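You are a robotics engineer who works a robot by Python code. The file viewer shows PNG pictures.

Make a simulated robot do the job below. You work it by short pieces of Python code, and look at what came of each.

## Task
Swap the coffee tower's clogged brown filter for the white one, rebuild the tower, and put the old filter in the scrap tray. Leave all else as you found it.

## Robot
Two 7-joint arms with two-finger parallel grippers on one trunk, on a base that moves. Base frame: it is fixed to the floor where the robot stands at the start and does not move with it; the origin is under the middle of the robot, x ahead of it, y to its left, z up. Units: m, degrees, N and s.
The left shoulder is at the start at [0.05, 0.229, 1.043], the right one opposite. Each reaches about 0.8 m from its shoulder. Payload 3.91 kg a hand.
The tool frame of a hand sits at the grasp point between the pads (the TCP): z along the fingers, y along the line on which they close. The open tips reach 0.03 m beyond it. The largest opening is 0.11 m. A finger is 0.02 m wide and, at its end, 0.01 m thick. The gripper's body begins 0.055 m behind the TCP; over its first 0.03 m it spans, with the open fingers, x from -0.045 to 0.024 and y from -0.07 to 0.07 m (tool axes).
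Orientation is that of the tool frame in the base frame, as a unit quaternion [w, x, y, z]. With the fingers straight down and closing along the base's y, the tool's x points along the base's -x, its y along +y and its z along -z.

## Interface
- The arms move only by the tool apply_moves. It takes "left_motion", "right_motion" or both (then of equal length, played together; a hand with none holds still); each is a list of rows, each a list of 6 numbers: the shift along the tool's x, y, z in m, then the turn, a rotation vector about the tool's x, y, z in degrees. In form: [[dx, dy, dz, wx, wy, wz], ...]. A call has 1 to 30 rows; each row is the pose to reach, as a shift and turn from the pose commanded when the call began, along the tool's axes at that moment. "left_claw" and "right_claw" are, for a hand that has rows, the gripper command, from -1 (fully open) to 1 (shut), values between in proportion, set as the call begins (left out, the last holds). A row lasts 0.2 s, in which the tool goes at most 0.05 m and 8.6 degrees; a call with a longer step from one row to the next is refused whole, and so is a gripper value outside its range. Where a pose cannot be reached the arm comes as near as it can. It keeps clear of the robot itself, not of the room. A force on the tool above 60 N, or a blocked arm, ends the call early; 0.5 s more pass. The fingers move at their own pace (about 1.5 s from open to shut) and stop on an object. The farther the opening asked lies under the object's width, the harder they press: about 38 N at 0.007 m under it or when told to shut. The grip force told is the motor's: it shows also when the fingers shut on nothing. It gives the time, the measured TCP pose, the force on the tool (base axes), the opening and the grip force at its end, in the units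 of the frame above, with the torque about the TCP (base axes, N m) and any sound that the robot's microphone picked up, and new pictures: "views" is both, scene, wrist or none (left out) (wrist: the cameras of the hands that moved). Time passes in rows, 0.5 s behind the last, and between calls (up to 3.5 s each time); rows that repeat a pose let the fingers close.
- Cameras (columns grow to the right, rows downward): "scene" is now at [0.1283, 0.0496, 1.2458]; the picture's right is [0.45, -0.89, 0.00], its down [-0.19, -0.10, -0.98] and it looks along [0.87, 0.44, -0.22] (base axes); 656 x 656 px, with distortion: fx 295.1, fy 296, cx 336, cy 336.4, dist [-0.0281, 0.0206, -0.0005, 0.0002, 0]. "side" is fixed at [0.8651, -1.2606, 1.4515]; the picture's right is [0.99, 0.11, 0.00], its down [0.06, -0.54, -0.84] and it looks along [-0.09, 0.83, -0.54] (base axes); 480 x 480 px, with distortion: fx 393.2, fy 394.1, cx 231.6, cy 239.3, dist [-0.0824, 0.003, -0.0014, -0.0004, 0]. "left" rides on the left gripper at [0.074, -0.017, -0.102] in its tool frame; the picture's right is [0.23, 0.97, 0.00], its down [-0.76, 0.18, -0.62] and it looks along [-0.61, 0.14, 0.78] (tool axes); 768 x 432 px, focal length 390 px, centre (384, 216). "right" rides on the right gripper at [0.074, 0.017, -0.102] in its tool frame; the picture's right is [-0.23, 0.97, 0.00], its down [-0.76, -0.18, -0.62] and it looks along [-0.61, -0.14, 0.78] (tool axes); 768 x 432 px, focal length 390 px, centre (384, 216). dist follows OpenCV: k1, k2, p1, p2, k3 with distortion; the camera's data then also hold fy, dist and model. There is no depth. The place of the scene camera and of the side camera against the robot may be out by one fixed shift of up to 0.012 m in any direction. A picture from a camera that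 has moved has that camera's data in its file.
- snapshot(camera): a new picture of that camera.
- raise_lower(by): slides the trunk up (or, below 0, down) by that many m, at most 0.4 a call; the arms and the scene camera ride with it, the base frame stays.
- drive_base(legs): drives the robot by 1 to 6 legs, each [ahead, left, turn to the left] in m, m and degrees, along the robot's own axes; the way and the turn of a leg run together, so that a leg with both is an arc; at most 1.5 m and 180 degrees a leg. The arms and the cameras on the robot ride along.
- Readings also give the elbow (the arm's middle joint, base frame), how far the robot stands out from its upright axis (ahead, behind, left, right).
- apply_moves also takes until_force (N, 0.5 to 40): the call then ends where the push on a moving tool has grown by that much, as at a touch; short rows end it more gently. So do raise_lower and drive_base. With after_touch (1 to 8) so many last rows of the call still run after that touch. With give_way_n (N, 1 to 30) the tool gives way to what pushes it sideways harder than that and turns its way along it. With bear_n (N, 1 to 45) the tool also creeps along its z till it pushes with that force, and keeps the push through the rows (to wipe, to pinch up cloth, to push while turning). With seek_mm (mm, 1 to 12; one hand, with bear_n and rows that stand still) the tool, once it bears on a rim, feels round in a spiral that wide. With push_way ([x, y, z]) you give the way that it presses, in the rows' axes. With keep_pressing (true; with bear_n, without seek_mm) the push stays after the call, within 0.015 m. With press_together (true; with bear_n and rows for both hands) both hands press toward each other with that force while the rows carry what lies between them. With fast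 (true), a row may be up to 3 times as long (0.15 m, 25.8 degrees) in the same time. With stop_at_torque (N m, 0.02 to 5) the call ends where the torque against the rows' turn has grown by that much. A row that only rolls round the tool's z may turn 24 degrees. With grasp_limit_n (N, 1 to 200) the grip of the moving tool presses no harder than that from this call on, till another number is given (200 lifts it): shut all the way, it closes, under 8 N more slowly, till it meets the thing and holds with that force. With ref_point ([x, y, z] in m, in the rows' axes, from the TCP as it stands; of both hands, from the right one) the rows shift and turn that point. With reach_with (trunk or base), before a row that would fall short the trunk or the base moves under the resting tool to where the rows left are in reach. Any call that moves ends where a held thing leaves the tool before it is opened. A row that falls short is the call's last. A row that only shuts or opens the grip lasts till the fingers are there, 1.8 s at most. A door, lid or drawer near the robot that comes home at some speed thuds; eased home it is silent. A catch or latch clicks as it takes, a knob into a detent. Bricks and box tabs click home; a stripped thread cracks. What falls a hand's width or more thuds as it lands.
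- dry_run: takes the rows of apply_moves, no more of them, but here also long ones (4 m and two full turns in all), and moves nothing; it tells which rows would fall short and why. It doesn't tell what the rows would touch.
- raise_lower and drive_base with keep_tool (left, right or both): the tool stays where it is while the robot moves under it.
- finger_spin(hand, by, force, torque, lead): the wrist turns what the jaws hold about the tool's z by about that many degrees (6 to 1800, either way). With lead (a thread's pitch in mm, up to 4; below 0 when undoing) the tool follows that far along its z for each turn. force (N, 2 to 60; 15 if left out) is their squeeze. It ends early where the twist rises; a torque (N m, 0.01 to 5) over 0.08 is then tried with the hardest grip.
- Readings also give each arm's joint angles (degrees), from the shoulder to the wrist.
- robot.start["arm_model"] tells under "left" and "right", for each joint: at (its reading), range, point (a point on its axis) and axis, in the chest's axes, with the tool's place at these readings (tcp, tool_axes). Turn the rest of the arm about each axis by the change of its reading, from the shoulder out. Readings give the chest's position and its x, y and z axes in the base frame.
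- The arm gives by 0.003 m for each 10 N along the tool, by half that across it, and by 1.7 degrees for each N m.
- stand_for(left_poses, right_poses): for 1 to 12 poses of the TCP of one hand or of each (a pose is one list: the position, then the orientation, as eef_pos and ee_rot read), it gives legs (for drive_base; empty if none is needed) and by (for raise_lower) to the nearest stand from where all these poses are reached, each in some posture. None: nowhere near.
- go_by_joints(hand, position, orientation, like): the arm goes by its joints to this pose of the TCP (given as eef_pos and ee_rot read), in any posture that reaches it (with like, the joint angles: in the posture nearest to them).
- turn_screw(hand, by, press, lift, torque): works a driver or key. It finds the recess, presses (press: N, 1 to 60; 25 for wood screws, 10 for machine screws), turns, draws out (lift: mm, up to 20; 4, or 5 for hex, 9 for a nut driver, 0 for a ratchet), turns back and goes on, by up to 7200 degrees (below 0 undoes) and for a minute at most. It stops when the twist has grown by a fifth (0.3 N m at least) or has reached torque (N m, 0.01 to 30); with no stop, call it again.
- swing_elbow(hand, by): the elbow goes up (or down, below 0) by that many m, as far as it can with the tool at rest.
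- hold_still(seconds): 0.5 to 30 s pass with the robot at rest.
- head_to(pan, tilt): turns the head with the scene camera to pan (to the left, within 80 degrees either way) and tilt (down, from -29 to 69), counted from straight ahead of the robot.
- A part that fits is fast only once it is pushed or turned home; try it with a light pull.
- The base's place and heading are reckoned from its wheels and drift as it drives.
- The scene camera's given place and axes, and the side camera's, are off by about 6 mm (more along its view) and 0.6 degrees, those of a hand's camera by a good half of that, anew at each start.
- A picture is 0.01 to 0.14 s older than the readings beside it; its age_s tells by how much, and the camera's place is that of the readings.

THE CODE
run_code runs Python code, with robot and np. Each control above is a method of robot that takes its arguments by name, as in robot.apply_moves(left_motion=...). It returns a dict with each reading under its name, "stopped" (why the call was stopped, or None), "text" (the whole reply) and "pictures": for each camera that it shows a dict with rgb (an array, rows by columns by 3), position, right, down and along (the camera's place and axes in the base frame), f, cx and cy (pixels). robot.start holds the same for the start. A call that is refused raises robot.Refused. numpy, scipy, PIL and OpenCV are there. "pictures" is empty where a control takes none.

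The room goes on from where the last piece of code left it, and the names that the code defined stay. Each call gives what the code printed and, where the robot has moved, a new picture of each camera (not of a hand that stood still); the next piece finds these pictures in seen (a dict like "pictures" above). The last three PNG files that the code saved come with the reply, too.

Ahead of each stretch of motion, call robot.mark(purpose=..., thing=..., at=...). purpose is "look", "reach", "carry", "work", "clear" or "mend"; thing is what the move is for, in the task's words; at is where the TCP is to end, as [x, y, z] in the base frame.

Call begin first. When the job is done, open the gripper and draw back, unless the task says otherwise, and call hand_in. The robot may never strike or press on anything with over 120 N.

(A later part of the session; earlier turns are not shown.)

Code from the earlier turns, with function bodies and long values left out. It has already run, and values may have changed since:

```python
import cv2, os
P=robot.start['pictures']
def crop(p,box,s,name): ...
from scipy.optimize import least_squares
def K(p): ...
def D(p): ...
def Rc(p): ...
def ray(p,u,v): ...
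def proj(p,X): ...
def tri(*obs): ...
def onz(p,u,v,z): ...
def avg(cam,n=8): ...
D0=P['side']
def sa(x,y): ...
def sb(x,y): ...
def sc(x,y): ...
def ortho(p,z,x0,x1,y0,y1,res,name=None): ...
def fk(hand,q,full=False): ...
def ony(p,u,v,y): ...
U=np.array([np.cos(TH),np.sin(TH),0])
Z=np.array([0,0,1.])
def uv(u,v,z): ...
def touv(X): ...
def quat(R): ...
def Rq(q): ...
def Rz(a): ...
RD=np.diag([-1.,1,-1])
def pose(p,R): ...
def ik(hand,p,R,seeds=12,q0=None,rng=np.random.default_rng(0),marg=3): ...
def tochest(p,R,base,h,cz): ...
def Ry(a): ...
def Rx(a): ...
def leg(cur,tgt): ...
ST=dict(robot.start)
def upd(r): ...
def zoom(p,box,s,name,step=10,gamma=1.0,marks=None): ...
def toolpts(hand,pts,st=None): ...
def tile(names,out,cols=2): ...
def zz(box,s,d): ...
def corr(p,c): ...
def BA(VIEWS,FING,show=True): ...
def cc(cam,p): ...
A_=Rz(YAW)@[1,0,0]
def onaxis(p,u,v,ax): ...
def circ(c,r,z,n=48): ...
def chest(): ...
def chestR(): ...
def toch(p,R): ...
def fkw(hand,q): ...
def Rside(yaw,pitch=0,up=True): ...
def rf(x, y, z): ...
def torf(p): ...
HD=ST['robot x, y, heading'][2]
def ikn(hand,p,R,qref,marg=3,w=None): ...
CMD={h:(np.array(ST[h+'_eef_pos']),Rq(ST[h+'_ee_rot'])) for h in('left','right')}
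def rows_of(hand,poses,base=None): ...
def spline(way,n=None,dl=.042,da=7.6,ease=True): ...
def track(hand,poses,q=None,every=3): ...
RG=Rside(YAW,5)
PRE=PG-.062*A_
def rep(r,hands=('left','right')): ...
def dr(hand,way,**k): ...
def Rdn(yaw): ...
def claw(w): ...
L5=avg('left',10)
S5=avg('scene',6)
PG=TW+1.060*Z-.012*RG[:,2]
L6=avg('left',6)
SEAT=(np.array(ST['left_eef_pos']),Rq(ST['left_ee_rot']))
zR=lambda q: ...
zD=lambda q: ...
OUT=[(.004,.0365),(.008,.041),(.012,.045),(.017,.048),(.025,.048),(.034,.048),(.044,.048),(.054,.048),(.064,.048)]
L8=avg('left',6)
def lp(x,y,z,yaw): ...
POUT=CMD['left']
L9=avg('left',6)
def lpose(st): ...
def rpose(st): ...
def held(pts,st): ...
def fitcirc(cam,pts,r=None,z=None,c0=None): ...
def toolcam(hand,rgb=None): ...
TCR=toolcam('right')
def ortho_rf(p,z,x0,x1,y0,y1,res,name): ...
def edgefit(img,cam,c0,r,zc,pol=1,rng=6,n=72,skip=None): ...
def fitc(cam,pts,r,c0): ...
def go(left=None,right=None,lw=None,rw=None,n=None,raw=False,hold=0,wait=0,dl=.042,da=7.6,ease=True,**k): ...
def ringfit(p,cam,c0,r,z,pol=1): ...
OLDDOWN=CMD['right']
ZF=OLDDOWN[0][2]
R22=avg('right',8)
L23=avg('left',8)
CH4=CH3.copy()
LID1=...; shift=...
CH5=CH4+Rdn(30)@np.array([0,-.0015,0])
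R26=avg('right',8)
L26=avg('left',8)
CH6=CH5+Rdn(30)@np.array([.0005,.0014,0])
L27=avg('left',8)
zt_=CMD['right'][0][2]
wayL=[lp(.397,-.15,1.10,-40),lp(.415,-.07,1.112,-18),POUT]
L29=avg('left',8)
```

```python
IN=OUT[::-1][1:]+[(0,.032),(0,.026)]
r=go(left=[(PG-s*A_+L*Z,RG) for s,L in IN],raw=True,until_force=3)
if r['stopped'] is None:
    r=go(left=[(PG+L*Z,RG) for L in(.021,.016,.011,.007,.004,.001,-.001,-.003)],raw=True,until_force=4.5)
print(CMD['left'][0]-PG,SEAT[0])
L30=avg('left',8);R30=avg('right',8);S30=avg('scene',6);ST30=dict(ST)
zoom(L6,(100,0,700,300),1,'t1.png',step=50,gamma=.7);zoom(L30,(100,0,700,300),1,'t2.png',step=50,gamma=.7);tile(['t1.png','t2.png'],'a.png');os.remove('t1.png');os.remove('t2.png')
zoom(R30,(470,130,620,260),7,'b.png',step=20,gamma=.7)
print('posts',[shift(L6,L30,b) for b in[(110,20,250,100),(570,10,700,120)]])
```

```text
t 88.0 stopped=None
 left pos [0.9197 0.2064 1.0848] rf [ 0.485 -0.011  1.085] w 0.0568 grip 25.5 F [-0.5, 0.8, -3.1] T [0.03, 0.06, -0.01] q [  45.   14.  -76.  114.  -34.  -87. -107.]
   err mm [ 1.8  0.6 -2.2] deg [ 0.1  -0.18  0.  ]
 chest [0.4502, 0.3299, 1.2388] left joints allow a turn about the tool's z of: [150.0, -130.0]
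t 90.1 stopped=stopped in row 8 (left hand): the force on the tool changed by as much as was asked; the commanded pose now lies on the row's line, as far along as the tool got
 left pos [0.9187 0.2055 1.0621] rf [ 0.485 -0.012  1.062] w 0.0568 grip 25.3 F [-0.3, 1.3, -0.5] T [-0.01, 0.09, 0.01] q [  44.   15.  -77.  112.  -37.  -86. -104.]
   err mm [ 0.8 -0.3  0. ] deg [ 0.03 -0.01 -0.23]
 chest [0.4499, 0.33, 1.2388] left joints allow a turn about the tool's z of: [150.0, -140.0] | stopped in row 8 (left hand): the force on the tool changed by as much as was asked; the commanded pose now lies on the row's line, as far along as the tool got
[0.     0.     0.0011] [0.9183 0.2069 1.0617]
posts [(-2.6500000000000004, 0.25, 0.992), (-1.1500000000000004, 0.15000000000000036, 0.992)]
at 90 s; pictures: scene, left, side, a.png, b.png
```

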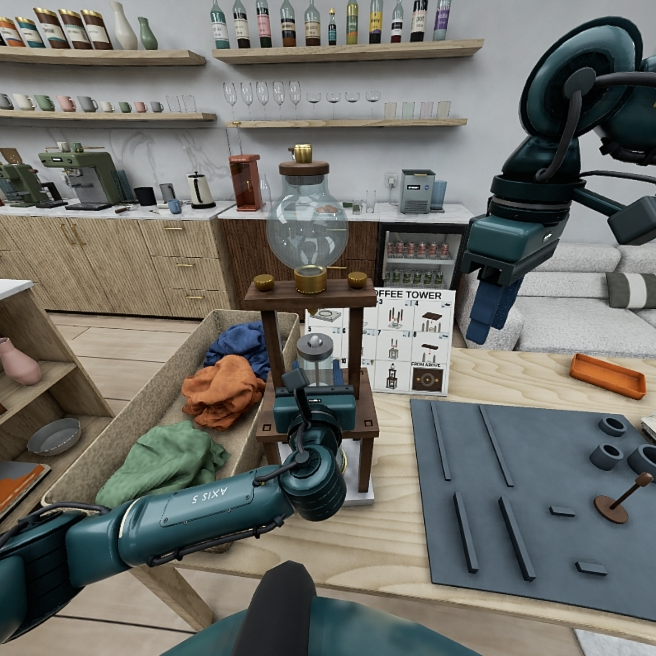

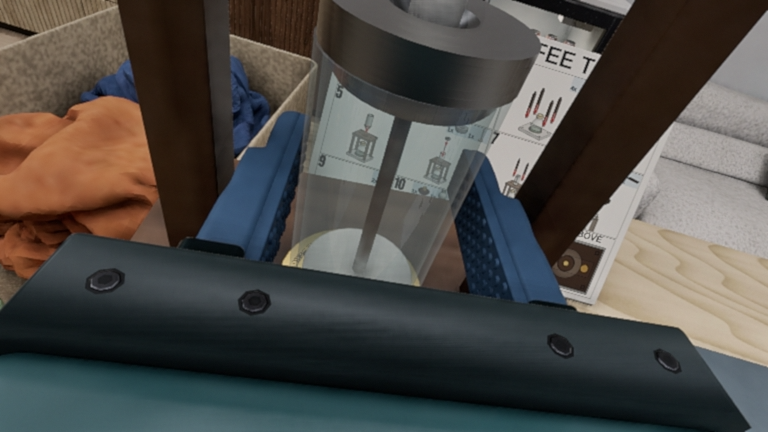

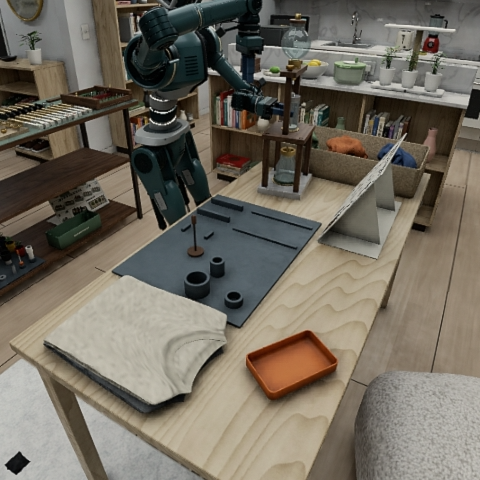

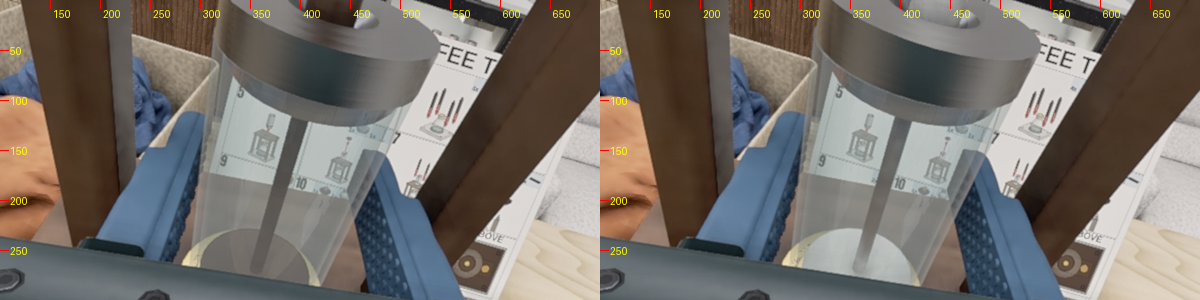

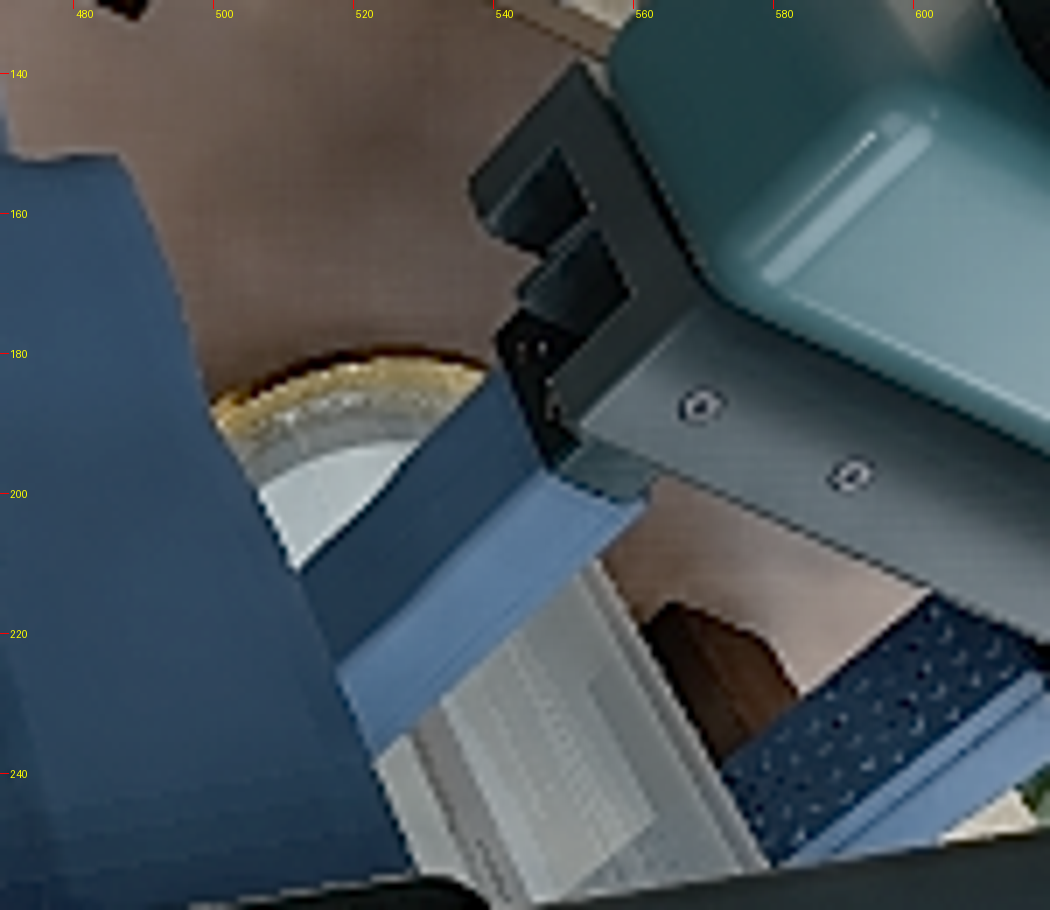

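```python
robot.mark(purpose='clear',thing='glass chamber with the white filter',at=[float(x) for x in PRE])
p_=CMD['left'][0]
r=go(left=[(p_-s*A_,RG) for s in(0,.006,.022,.045,.062)],raw=True,lw=.070)
L31=avg('left',10);R31=avg('right',8);S31=avg('scene',10);ST31=dict(ST)
zoom(L5,(210,0,560,260),2,'t1.png',step=50,gamma=.7);zoom(L31,(210,0,560,260),2,'t2.png',step=50,gamma=.7);tile(['t1.png','t2.png'],'a.png')
zoom(S5,(235,135,395,445),3,'t1.png',step=50,gamma=.8);zoom(S31,(235,135,395,445),3,'t2.png',step=50,gamma=.8);tile(['t1.png','t2.png'],'b.png');os.remove('t1.png');os.remove('t2.png')
print('flange',shift(L5,L31,(300,195,425,245)),'post foot',shift(L5,L31,(440,200,468,235)))
for n,b in dict(lid=(294,333,335,366),flange=(297,392,338,414),plank=(245,272,378,312),globe=(275,145,345,200),deck=(355,405,382,442)).items():print(n,shift(S5,S31,b))
```

```text
t 91.8 stopped=None
 left pos [0.8596 0.2243 1.0613] rf [ 0.423 -0.008  1.061] w 0.0697 grip 0.0 F [0.9, -0.2, 0.7] T [0.03, 0.0, 0.01] q [  39.   15.  -82.  121.  -43.  -94. -107.]
   err mm [ 1.3  1.6 -0.8] deg [ 0.11 -0.02 -0.32]
 chest [0.45, 0.3299, 1.2388] left joints allow a turn about the tool's z of: [150.0, -140.0]
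flange (-1.4500000000000002, -0.15000000000000036, 0.725) post foot (-0.6500000000000004, 0.25, 0.993)
lid (0.25, -1.8499999999999996, 0.796)
flange (-0.15000000000000036, -1.5499999999999998, 0.568)
plank (-0.05000000000000071, -2.05, 0.928)
globe (-0.05000000000000071, -3.25, 0.969)
deck (0.15000000000000036, -1.3499999999999996, 0.991)
at 92 s; pictures: scene, left, side, a.png, b.png
```

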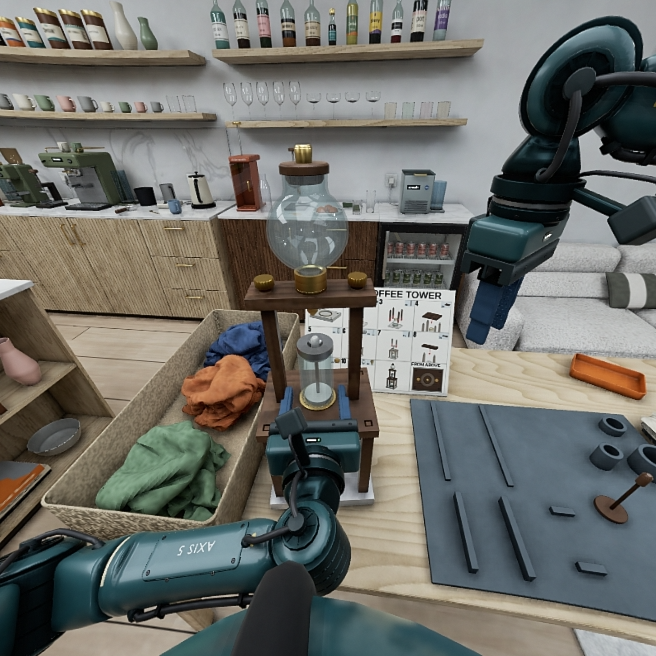

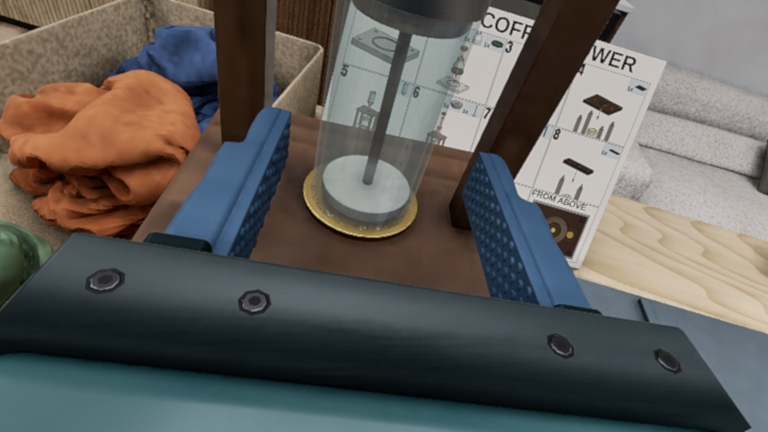

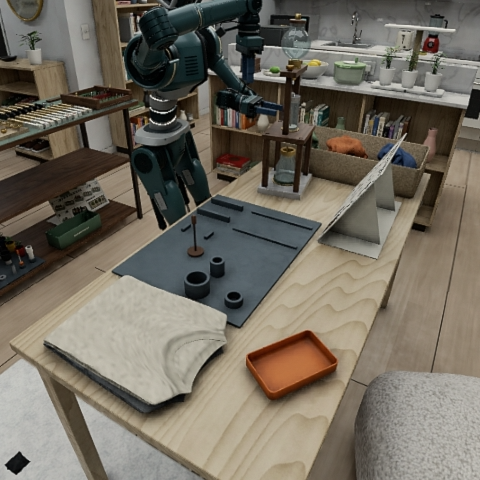

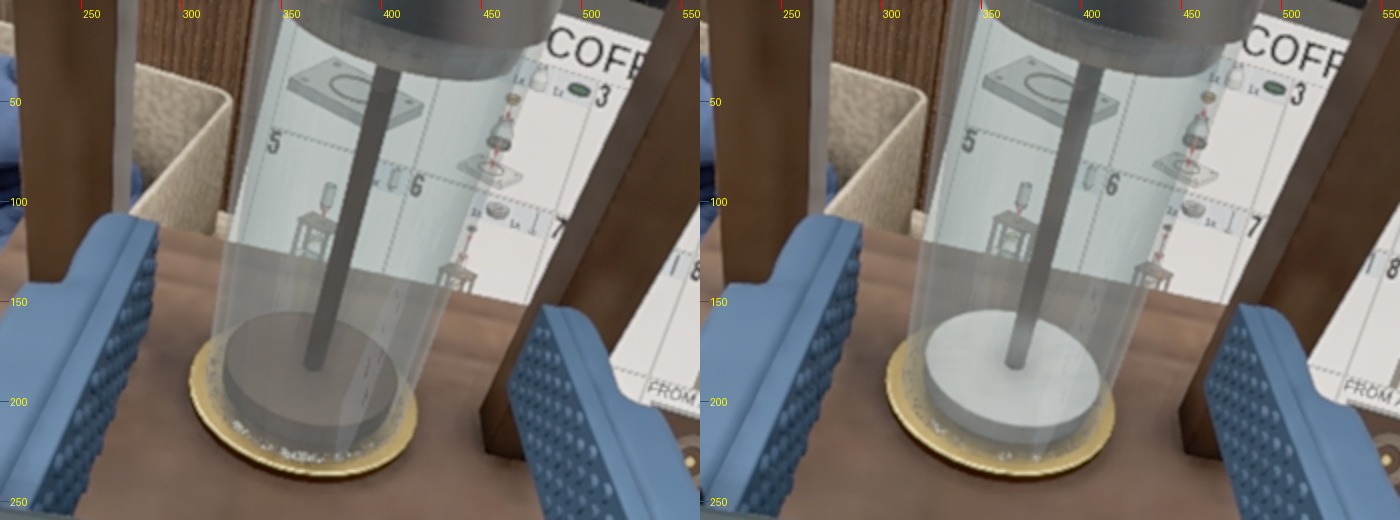

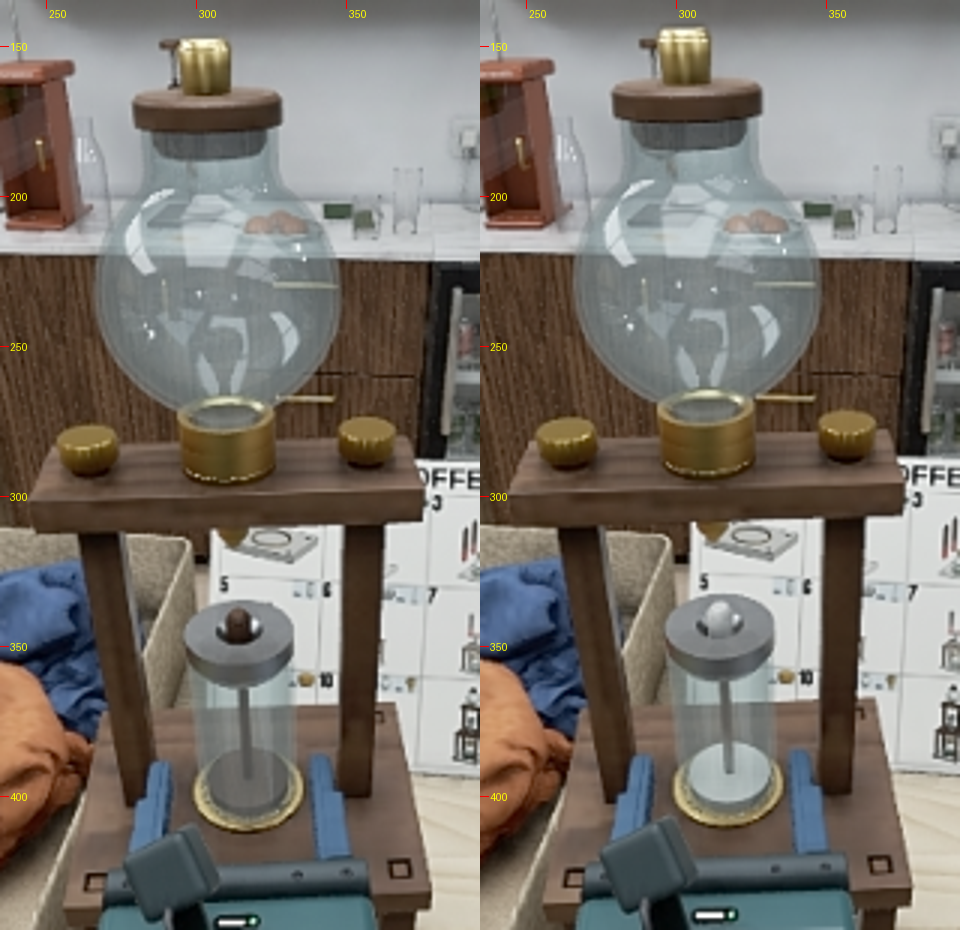

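```python
S31c=cc('scene',S31);L23c=cc('left',L23)
zoom(S31,(560,340,656,410),8,'t1.png');zoom(L23,(365,50,470,120),8,'t2.png');tile(['t1.png','t2.png'],'a.png',1);os.remove('t1.png');os.remove('t2.png')
ortho_rf(S31c,.80,.5,.95,-1.15,-.65,.0007,'b.png')
ctr_side=np.mean([onz(D0,*sc(*q)[1:],.808) for q in[(586,705),(835,600),(950,728),(685,850)]],0);print(ctr_side,torf(ctr_side))
def Rt(yaw,t=45):return Rz(yaw)@Ry(-t)@RD
print(Rt(0)[:,2])
KN=OLDDOWN[0]+OLDDOWN[1]@np.array([-.0003,0,.023]);print(KN)
RP=Rt(HD-40);PP=KN-.016*RP[:,2]
wayR=[(rf(.36,-.34,1.17),Rt(HD+8,8)),(PP-.10*RP[:,2]+.02*Z,Rt(HD-35,40)),(PP-.045*RP[:,2],RP),(PP,RP)]
pl=spline([CMD['right']]+wayR);print(robot.dry_run(right_motion=rows_of('right',pl))['text']);qq=track('right',pl)
```

```text
[ 0.9302 -0.7109  0.808 ] [ 0.7083 -0.9012  0.808 ]
[ 0.7071  0.     -0.7071]
[ 0.6543 -0.3101  0.8873]
right hand would fall short: row 15 (row 15: joint 3, 5 at its end (1 is at the shoulder); short by 0.019 m and 0.0 degrees; another posture of the arm reaches the last pose; with reach_with the robot looks for a place from which the rows are in reach)
0 [ 0.387 -0.231  1.22 ] [ 126.   55. -101.  112.  -64.   99. -155.] 0.0 elb [ 0.21 -0.47  1.35]
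3 [ 0.364 -0.327  1.178] [ 127.   77. -105.  121.  -76.   98. -146.] 0.0 elb [ 0.13 -0.53  1.29]
6 [ 0.326 -0.412  1.117] [ 124.  102. -107.  133.  -98.   93. -143.] 0.0 elb [ 0.01 -0.54  1.21]
9 [ 0.287 -0.488  1.038] [ 119.  127. -117.  137. -126.   76. -141.] 0.0 elb [-0.1  -0.49  1.15]
12 [ 0.306 -0.542  0.943] [ 131.  134. -142.  125. -157.   59. -128.] 0.0 elb [-0.1  -0.46  1.09]
14 [ 0.338 -0.568  0.899] [ 151.  146. -146.  112. -158.   58. -149.] 8.1 elb [-0.06 -0.41  1.01]
at 92 s; pictures: scene, side, a.png, b.png
```

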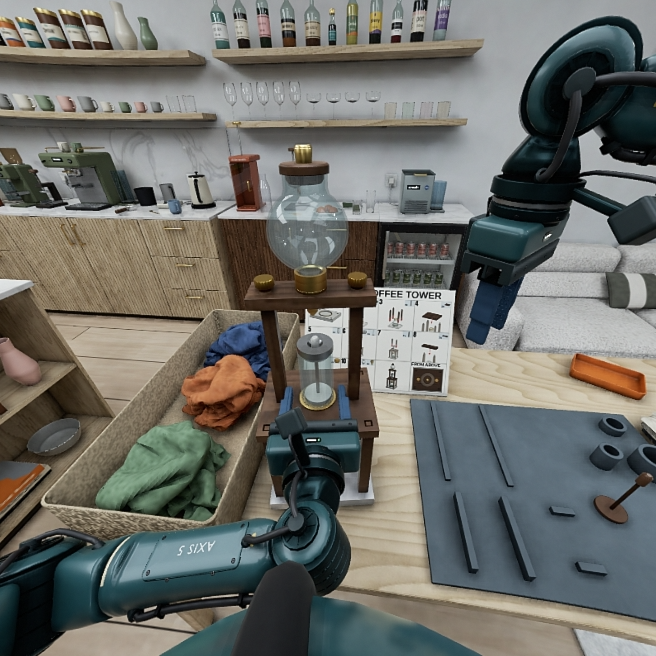

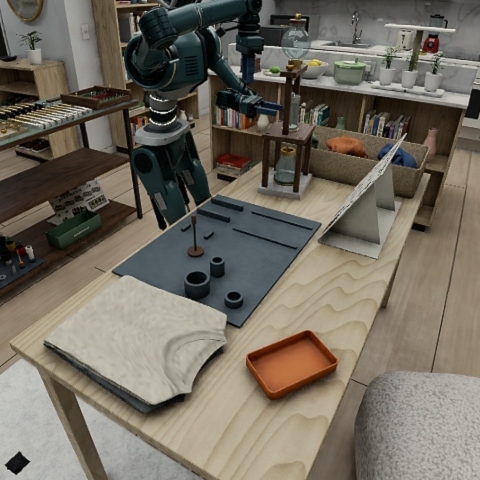

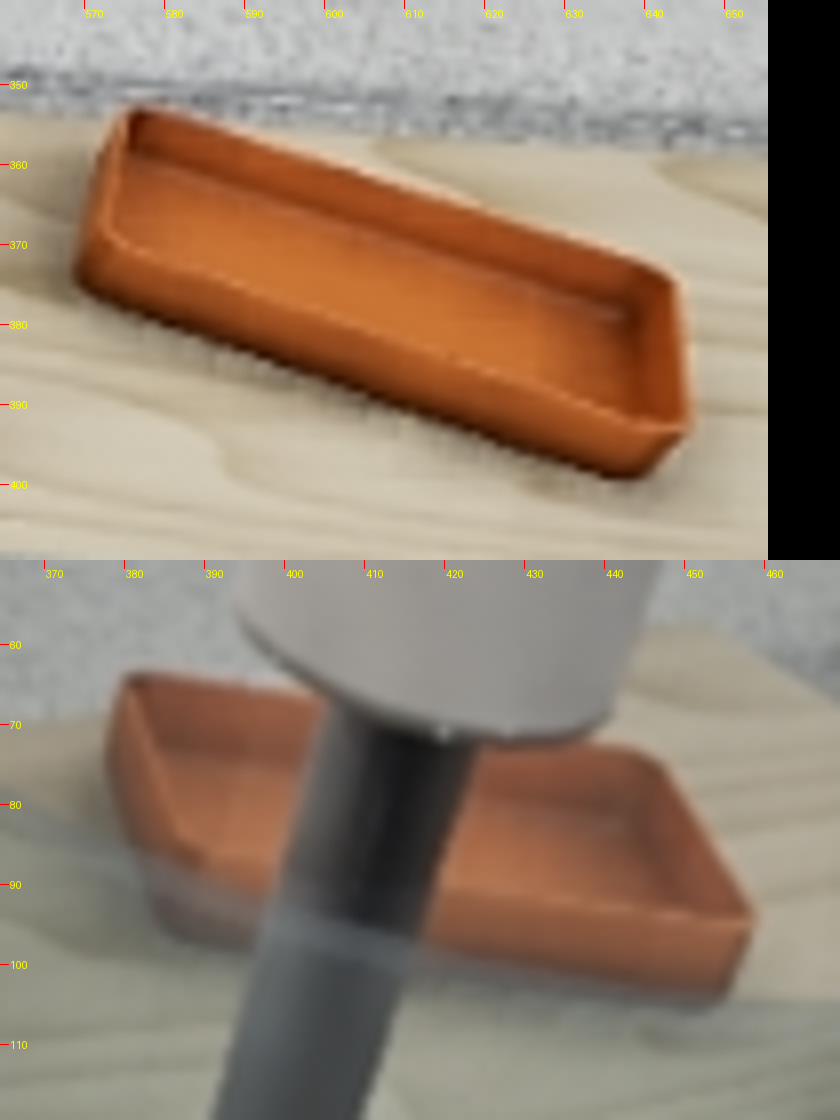

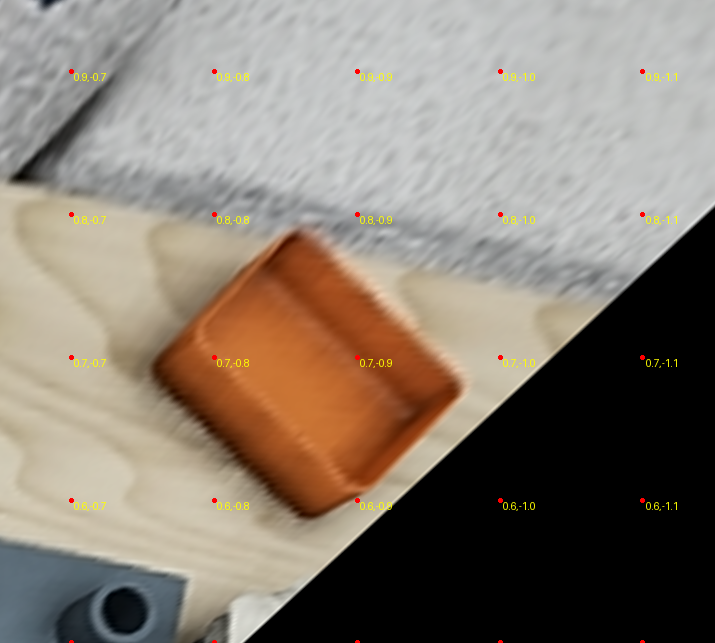

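```python
TRAY=rf(.70,-.88,0);print(TRAY,touv(TRAY))
NB=uv(.30,-.04,0);NH=-23.6+30;print('next stand',NB,NH)
def virt(p,R):  # pose seen from the next stand, re-expressed at the present one
    c=np.r_[ST['chest position'][:2],0];M=Rz(HD-NH);return c+M@(p-NB),M@R
for tilt,yw in((30,-45),(30,-60),(28,-35)):
    RP=Rt(HD+yw,tilt);PP=KN-.016*RP[:,2]
    RT=Rt(-23.6-5,tilt);PT=TRAY-.01*U+.887*Z-.016*RT[:,2]
    wayR=[(rf(.38,-.36,1.15),Rt(HD+5,5)),(PP-.09*RP[:,2]+.01*Z,Rt(HD+yw+6,tilt-5)),(PP-.045*RP[:,2],RP),(PP,RP)]
    full=wayR+[(PP+.12*Z,RP),virt(PT+.1*Z,RT),virt(PT,RT)]
    pl=spline([CMD['right']]+full,n=30);print(tilt,yw,robot.dry_run(right_motion=rows_of('right',pl))['text']);qq=track('right',pl)
```

```text
[ 0.927  -0.6884  0.    ] [ 1.1251 -0.2597  0.    ]
next stand [ 0.2589 -0.1568  0.    ] 6.399999999999999
30 -45 every row is in reach
0 [ 0.39  -0.23   1.219] [ 126.   54. -101.  111.  -65.   99. -156.] 0.0 elb [ 0.21 -0.47  1.35]
3 [ 0.386 -0.32   1.175] [ 125.   71. -106.  115.  -75.   98. -150.] 0.0 elb [ 0.15 -0.52  1.3 ]
6 [ 0.367 -0.4    1.123] [ 123.   88. -109.  120.  -88.   94. -144.] 0.0 elb [ 0.08 -0.54  1.25]
9 [ 0.328 -0.477  1.064] [ 119.  106. -112.  125. -106.   87. -140.] 0.0 elb [-0.01 -0.53  1.2 ]
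12 [ 0.309 -0.536  0.992] [ 116.  116. -123.  122. -123.   72. -129.] 0.0 elb [-0.05 -0.52  1.18]
15 [ 0.341 -0.57   0.903] [ 120.  104. -146.  108. -137.   53. -108.] 0.0 elb [ 0.   -0.53  1.19]
18 [ 0.341 -0.57   1.007] [ 121.  111. -125.  115. -127.   72. -123.] 0.0 elb [-0.03 -0.52  1.18]
21 [ 0.431 -0.578  1.018] [ 120.   91. -130.   99. -118.   63. -122.] 0.0 elb [ 0.06 -0.54  1.23]
24 [ 0.535 -0.588  1.012] [ 109.   69. -129.   74. -101.   50. -129.] 0.0 elb [ 0.17 -0.51  1.27]
27 [ 0.589 -0.593  0.953] [  91.   55. -124.   50.  -87.   40. -143.] 0.0 elb [ 0.24 -0.47  1.23]
29 [ 0.589 -0.593  0.901] [  82.   51. -122.   43.  -82.   35. -145.] 0.0 elb [ 0.26 -0.46  1.2 ]
30 -60 every row is in reach
0 [ 0.39  -0.231  1.217] [ 126.   54. -101.  111.  -65.   99. -156.] 0.0 elb [ 0.21 -0.47  1.35]
3 [ 0.384 -0.33   1.169] [ 125.   73. -106.  116.  -76.   98. -150.] 0.0 elb [ 0.14 -0.52  1.3 ]
6 [ 0.367 -0.402  1.12 ] [ 122.   87. -109.  120.  -89.   95. -141.] 0.0 elb [ 0.08 -0.54  1.25]
9 [ 0.338 -0.461  1.073] [ 119.  101. -112.  125. -105.   90. -130.] 0.0 elb [ 0.02 -0.54  1.21]
12 [ 0.319 -0.511  1.017] [ 115.  109. -119.  124. -120.   81. -115.] 0.0 elb [-0.02 -0.53  1.19]
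15 [ 0.336 -0.555  0.927] [ 111.  100. -137.  113. -137.   64.  -89.] 0.0 elb [ 0.02 -0.54  1.21]
18 [ 0.343 -0.568  0.985] [ 114.  103. -127.  114. -131.   73. -100.] 0.0 elb [ 0.   -0.53  1.2 ]
21 [ 0.414 -0.575  1.019] [ 115.   92. -125.  103. -121.   69. -110.] 0.0 elb [ 0.06 -0.54  1.23]
24 [ 0.527 -0.587  1.012] [ 106.   70. -125.   76. -106.   54. -122.] 0.0 elb [ 0.17 -0.51  1.26]
27 [ 0.589 -0.593  0.958] [  90.   56. -119.   51.  -90.   42. -143.] 0.0 elb [ 0.24 -0.48  1.23]
29 [ 0.589 -0.593  0.901] [  81.   52. -118.   43.  -86.   36. -145.] 0.0 elb [ 0.25 -0.46  1.2 ]
28 -35 every row is in reach
0 [ 0.39  -0.229  1.219] [ 126.   54. -101.  111.  -64.   99. -156.] 0.0 elb [ 0.21 -0.47  1.35]
3 [ 0.386 -0.318  1.175] [ 125.   70. -106.  115.  -74.   98. -150.] 0.0 elb [ 0.15 -0.51  1.3 ]
6 [ 0.367 -0.402  1.123] [ 123.   88. -109.  119.  -88.   95. -147.] 0.0 elb [ 0.08 -0.54  1.25]
9 [ 0.328 -0.481  1.067] [ 120.  107. -111.  122. -102.   88. -149.] 0.0 elb [-0.01 -0.53  1.2 ]
12 [ 0.306 -0.546  0.992] [ 117.  118. -121.  118. -117.   71. -145.] 0.0 elb [-0.06 -0.51  1.17]
15 [ 0.341 -0.571  0.905] [ 123.  108. -145.  106. -130.   51. -128.] 0.0 elb [-0.01 -0.53  1.18]
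18 [ 0.341 -0.571  1.009] [ 123.  113. -124.  113. -121.   70. -138.] 0.0 elb [-0.03 -0.52  1.17]
21 [ 0.433 -0.579  1.018] [ 122.   92. -131.   97. -113.   61. -132.] 0.0 elb [ 0.06 -0.54  1.23]
24 [ 0.536 -0.589  1.012] [ 109.   68. -130.   71.  -96.   49. -136.] 0.0 elb [ 0.18 -0.51  1.27]
27 [ 0.59  -0.593  0.953] [  91.   54. -124.   48.  -82.   42. -147.] 0.0 elb [ 0.25 -0.47  1.23]
29 [ 0.59  -0.593  0.901] [  82.   50. -122.   40.  -77.   37. -150.] 0.0 elb [ 0.26 -0.45  1.2 ]
at 92 s; pictures: scene, side
```

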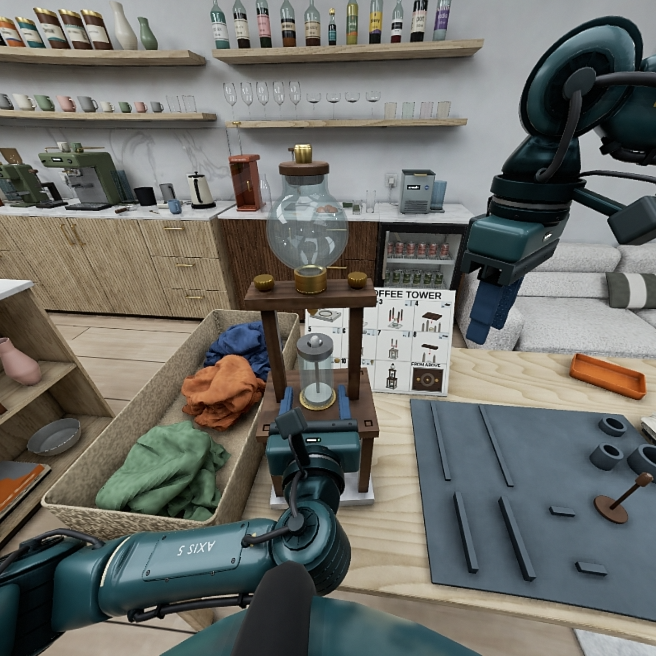

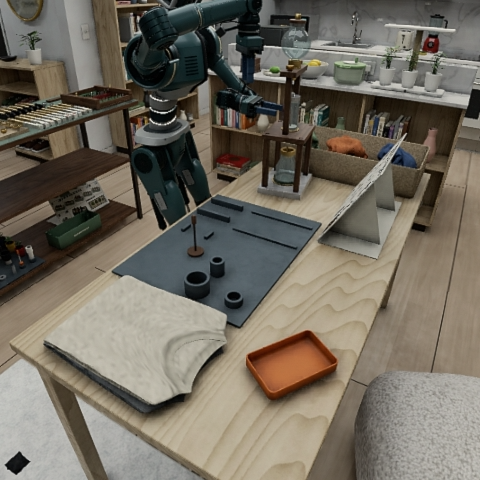

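```python
R0_=P['right'];print('rug edge',onz(R0_,250,5,0),onz(R0_,250,115,0),onz(D0,0,375,0),onz(D0,45,362,0))
RP=Rt(HD-60,30);PP=KN-.016*RP[:,2]
wayR=[(rf(.38,-.36,1.15),Rt(HD+2,5)),(PP-.11*RP[:,2]+.01*Z,Rt(HD-52,25)),(PP-.05*RP[:,2],RP)]
wayL=[(rf(.395,-.015,1.07),Rside(HD-10,5)),(rf(.365,-.04,1.085),Rside(HD-28,5))]
n=len(spline([CMD['right']]+wayR))
t=robot.dry_run(right_motion=rows_of('right',spline([CMD['right']]+wayR)),left_motion=rows_of('left',spline([CMD['left']]+wayL,n=n)))['text'];print(t)
if t.startswith('every'):
    robot.mark(purpose='reach',thing='old brown filter',at=[float(x) for x in PP])
    r=go(right=wayR,left=wayL,rw=.036)
    R32=avg('right',6);ST32=dict(ST)
    p0,R0m=CMD['right'];M=(np.array([KN+z*Z for z in np.arange(-.107,.014,.01)]+[KN+.0125*Z])-p0)@R0m
    zoom(R32,(290,0,490,220),4,'a.png',step=20,gamma=.7,marks=proj(TCR,M))
```

```text
rug edge [ 0.4044 -0.4783  0.    ] [ 0.7173 -0.626   0.    ] [-0.2999 -0.2769  0.    ] [-0.1272 -0.1756  0.    ]
every row is in reach
t 95.3 stopped=None
 left pos [0.7969 0.2054 1.0845] rf [ 0.365 -0.04   1.084] w 0.0697 grip 0.0 F [0.2, 0.3, -0.5] T [-0.03, 0.0, 0.03] q [  43.   24.  -87.  135.  -34.  -77. -108.]
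   err mm [ 1.1 -1.  -0.5] deg [ 0.02  0.02 -0.03]
 right pos [ 0.6448 -0.2788  0.9429] rf [ 0.329 -0.546  0.943] w 0.0359 grip 0.0 F [-0.2, -0.3, 0.3] T [-0.01, -0.03, 0.02] q [ 102.  100. -127.  116. -136.   66.  -88.]
   err mm [-0.  -0.3 -1.6] deg [ 0.23 -0.22  0.04]
 chest [0.4509, 0.3287, 1.2416] left joints allow a turn about the tool's z of: [150.0, -120.0] | right joints allow a turn about the tool's z of: [260.0, -80.0]
at 95 s; pictures: scene, right, left, side, a.png
```

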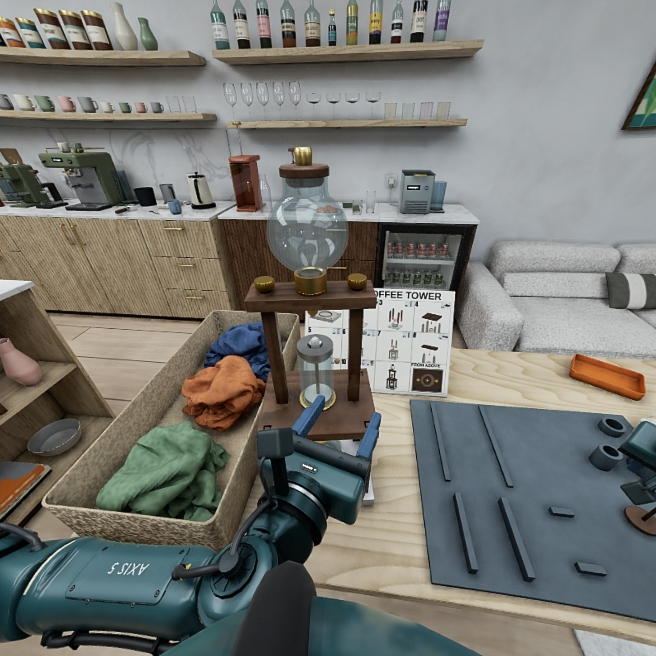

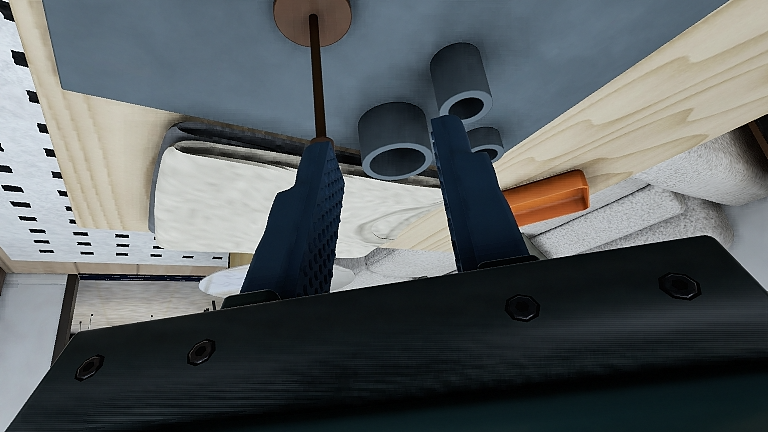

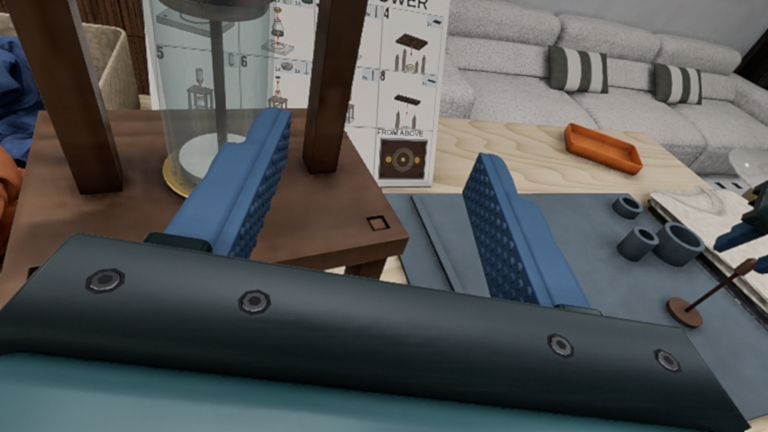

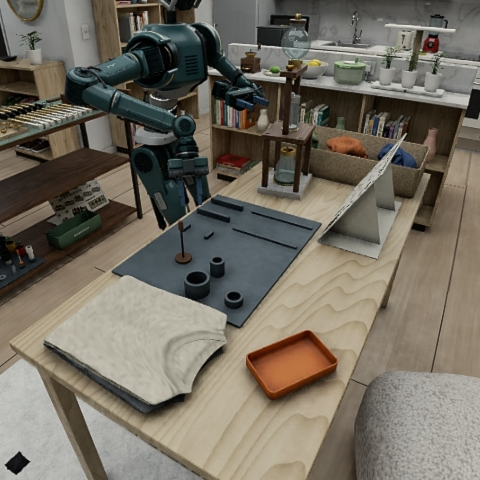

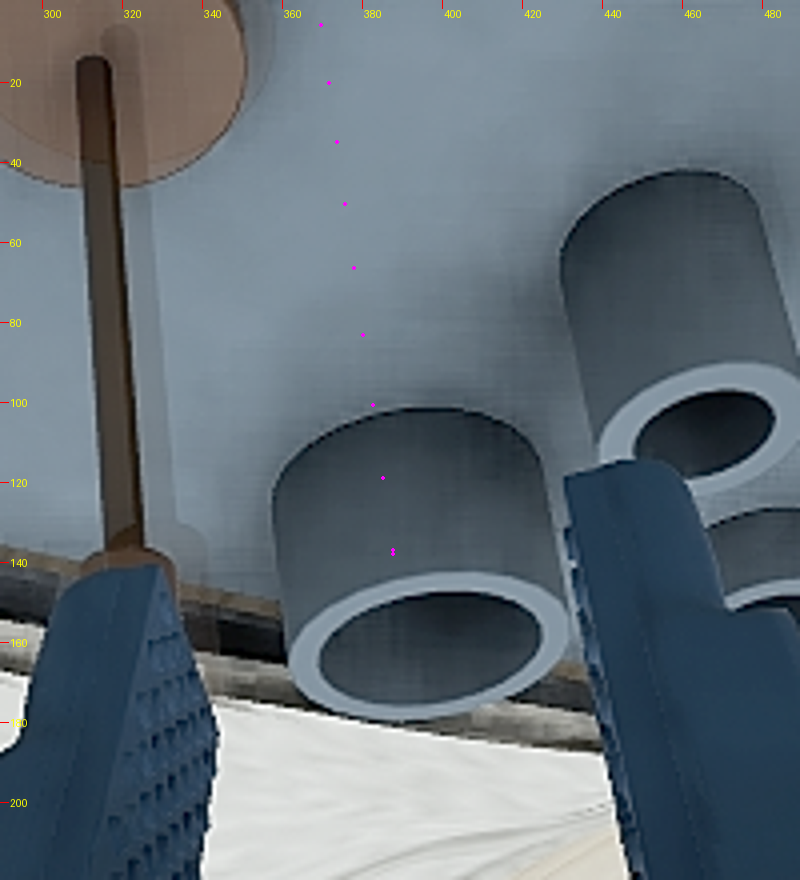

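```python
print(r['text'])
R33=avg('right',6);L33=avg('left',6);S33=avg('scene',6);D33=avg('side',8)
zoom(R33,(240,0,500,230),4,'a.png',step=20,gamma=.7)
zoom(L33,(640,190,768,350),6,'b.png',step=20,gamma=.7)
zoom(D33,(140,140,250,310),6,'c.png',step=20,gamma=.7)
```

```text
time: 95.3
left_eef_pos: [0.7969, 0.2054, 1.0845]
left_ee_rot: [0.239, 0.69, -0.261, 0.632]
left_ft_force: [0.2, 0.3, -0.5]
left_torque: [-0.03, 0.0, 0.03]
left_gripper_width: 0.0697
left_grip_force: 0.0
left_joint angles: [43.0, 23.9, -87.2, 134.6, -34.5, -77.2, -108.1]
left_elbow: [0.7682, 0.5987, 1.0287]
right_eef_pos: [0.6448, -0.2788, 0.9429]
right_ee_rot: [0.208, 0.578, 0.775, -0.152]
right_ft_force: [-0.2, -0.3, 0.3]
right_torque: [-0.01, -0.03, 0.02]
right_gripper_width: 0.0359
right_grip_force: 0.0
right_joint angles: [102.3, 100.5, -127.1, 116.2, -135.9, 66.0, -88.2]
right_elbow: [0.3388, -0.1961, 1.2212]
left joints allow a turn about the tool's z of: [150.0, -120.0]
right joints allow a turn about the tool's z of: [260.0, -80.0]
trunk travel left (down, up): [-0.459, 0.044]
robot x, y, heading: [0.4484, 0.3294, -13.4]
stands out: [0.413, 0.295, 0.395, 0.596]
chest position: [0.4509, 0.3287, 1.2416]
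chest axes: [[0.9728, -0.2317, 0.0001], [0.2317, 0.9728, -0.0001], [0.0, 0.0001, 1.0]]
head pan, tilt: [-4.9, 34.9]
at 95 s; pictures: a.png, b.png, c.png
```

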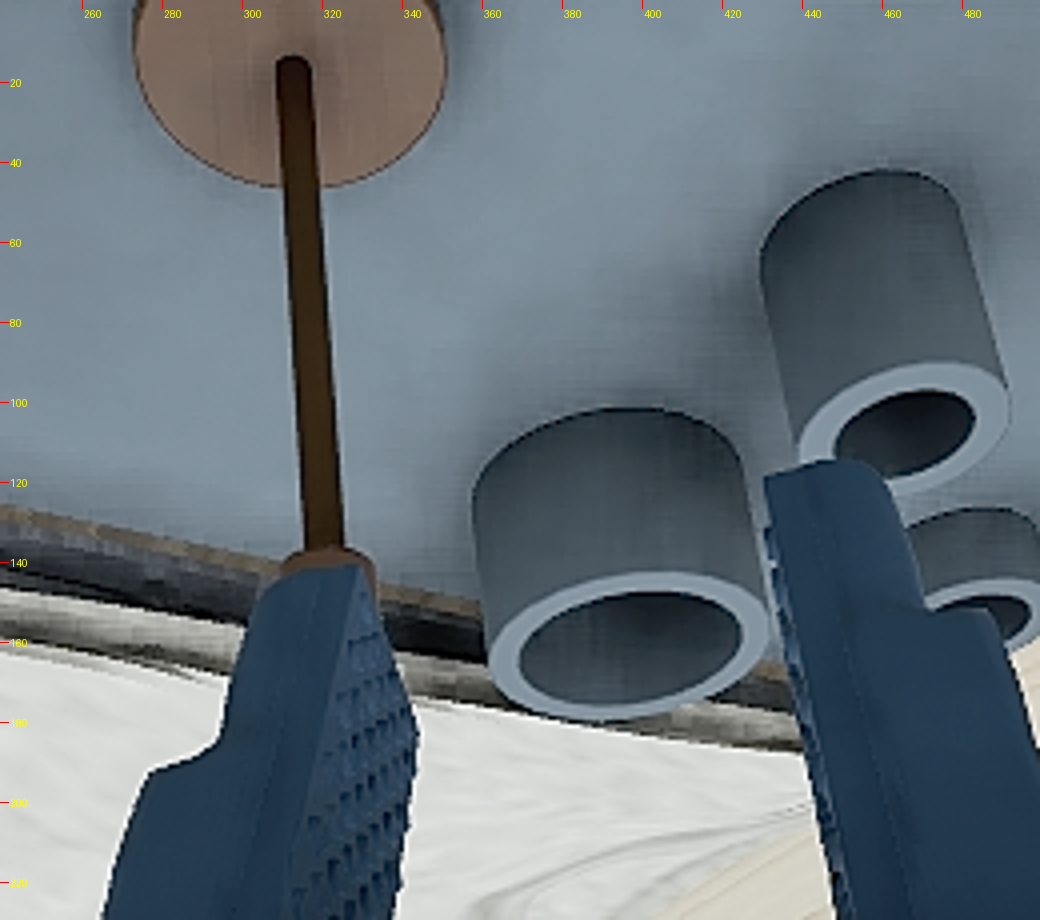

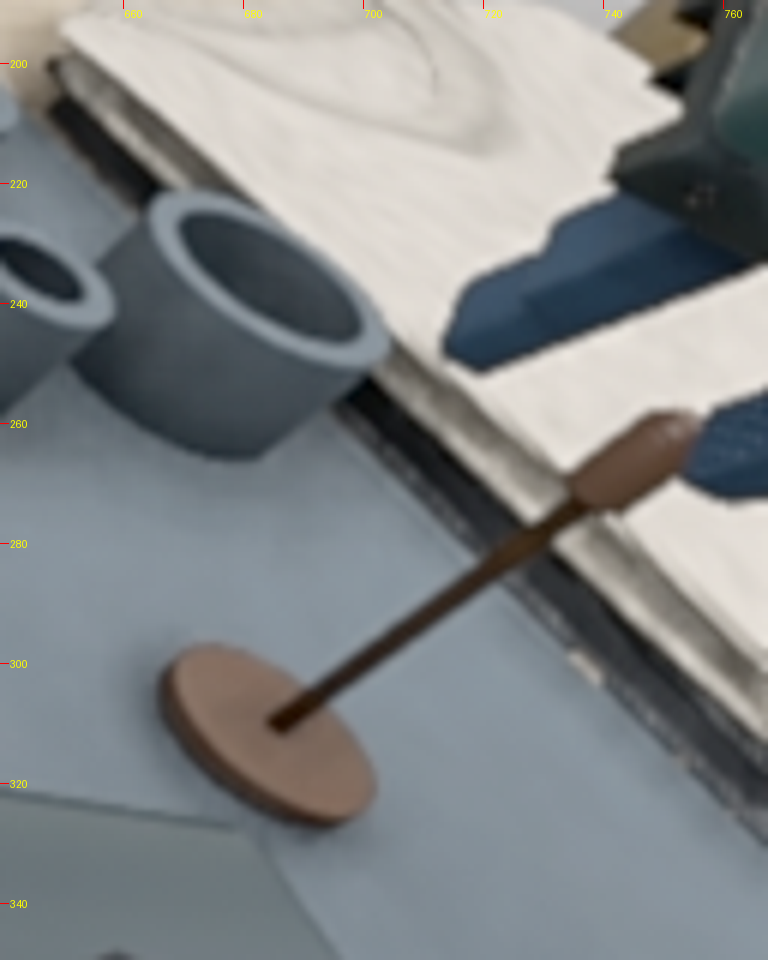

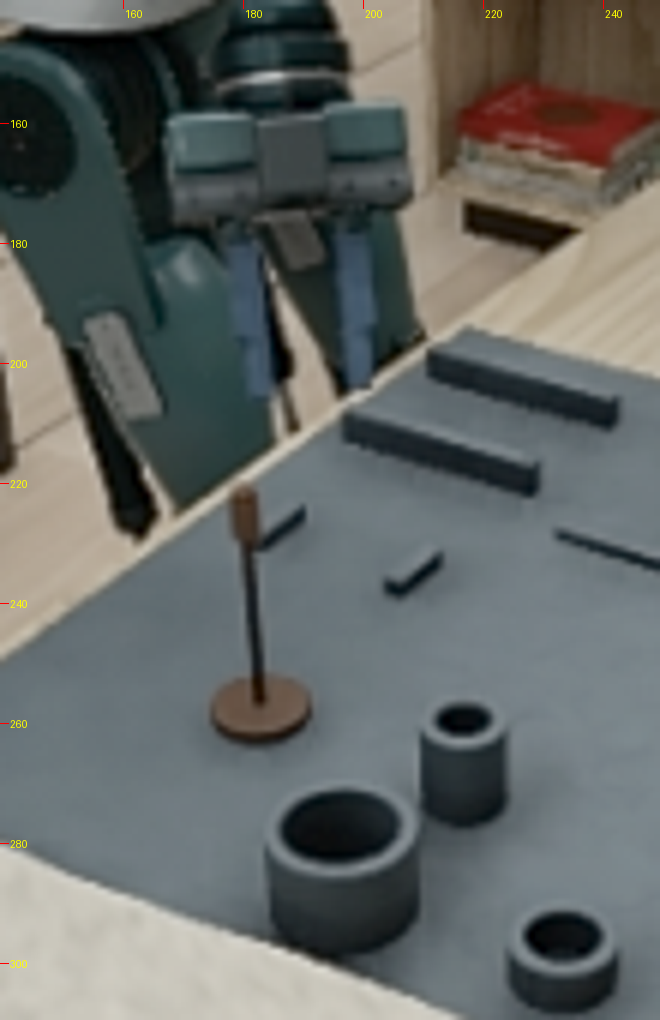

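```python
def toolray_on_z(u,v,z,hand='right'):
    o,d=ray(TCR,u,v);p0,R0m=CMD[hand];o=p0+R0m@o;d=R0m@d;return o+d*(z-o[2])/d[2]
zd=ZF-.1305
pts_=[toolray_on_z(*q,zd)[:2] for q in zz((240,0),4,dict(enumerate([(135,60),(446,55),(270,186),(330,186),(175,145),(405,148)]))).values()]
s=least_squares(lambda c:[np.linalg.norm(p-c)-.0243 for p in pts_],np.mean(pts_,0));print(s.x,s.fun)
print('left cam',onz(cc('left',L33),*zz((640,190),6,{0:(275,725)})[0],zd),'knob',onz(cc('left',L33),*zz((640,190),6,{0:(678,428)})[0],ZF-.0105))
KN2=np.r_[s.x,KN[2]];print('moved by',KN2-KN,torf(KN2))
PP=KN2-.016*RP[:,2]
robot.mark(purpose='mend',thing='old brown filter',at=[float(x) for x in PP])
r=go(right=[(PP-.05*RP[:,2],RP)],dl=.02)
R34=avg('right',1);R34b=avg('right',4);ST34=dict(ST)
p0,R0m=CMD['right'];M=(np.array([KN2+z*Z for z in np.arange(-.107,.014,.01)]+[KN2+.0125*Z])-p0)@R0m
zoom(R34,(290,0,490,220),4,'t1.png',step=20,gamma=.7,marks=proj(TCR,M));zoom(R34b,(290,0,490,220),4,'t2.png',step=20,gamma=.7,marks=proj(TCR,M));tile(['t1.png','t2.png'],'a.png');os.remove('t1.png');os.remove('t2.png')
```

```text
[ 0.6236 -0.3519] [-0.0002  0.0007 -0.0001 -0.      0.0007 -0.0004]
left cam [ 0.63   -0.3439  0.7798] knob [ 0.6321 -0.3343  0.8998]
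moved by [-0.0307 -0.0418  0.    ] [ 0.3257 -0.6221  0.8873]
t 96.5 stopped=None
 right pos [ 0.6136 -0.3193  0.9429] rf [ 0.308 -0.593  0.943] w 0.0359 grip 0.0 F [0.1, 0.1, 0.3] T [0.01, -0.03, -0.02] q [ 100.  106. -123.  111. -133.   61.  -98.]
   err mm [-0.5  1.  -1.6] deg [ 0.3  -0.27  0.16]
 chest [0.4509, 0.3286, 1.2415] right joints allow a turn about the tool's z of: [310.0, -80.0]
at 97 s; pictures: scene, right, side, a.png
```

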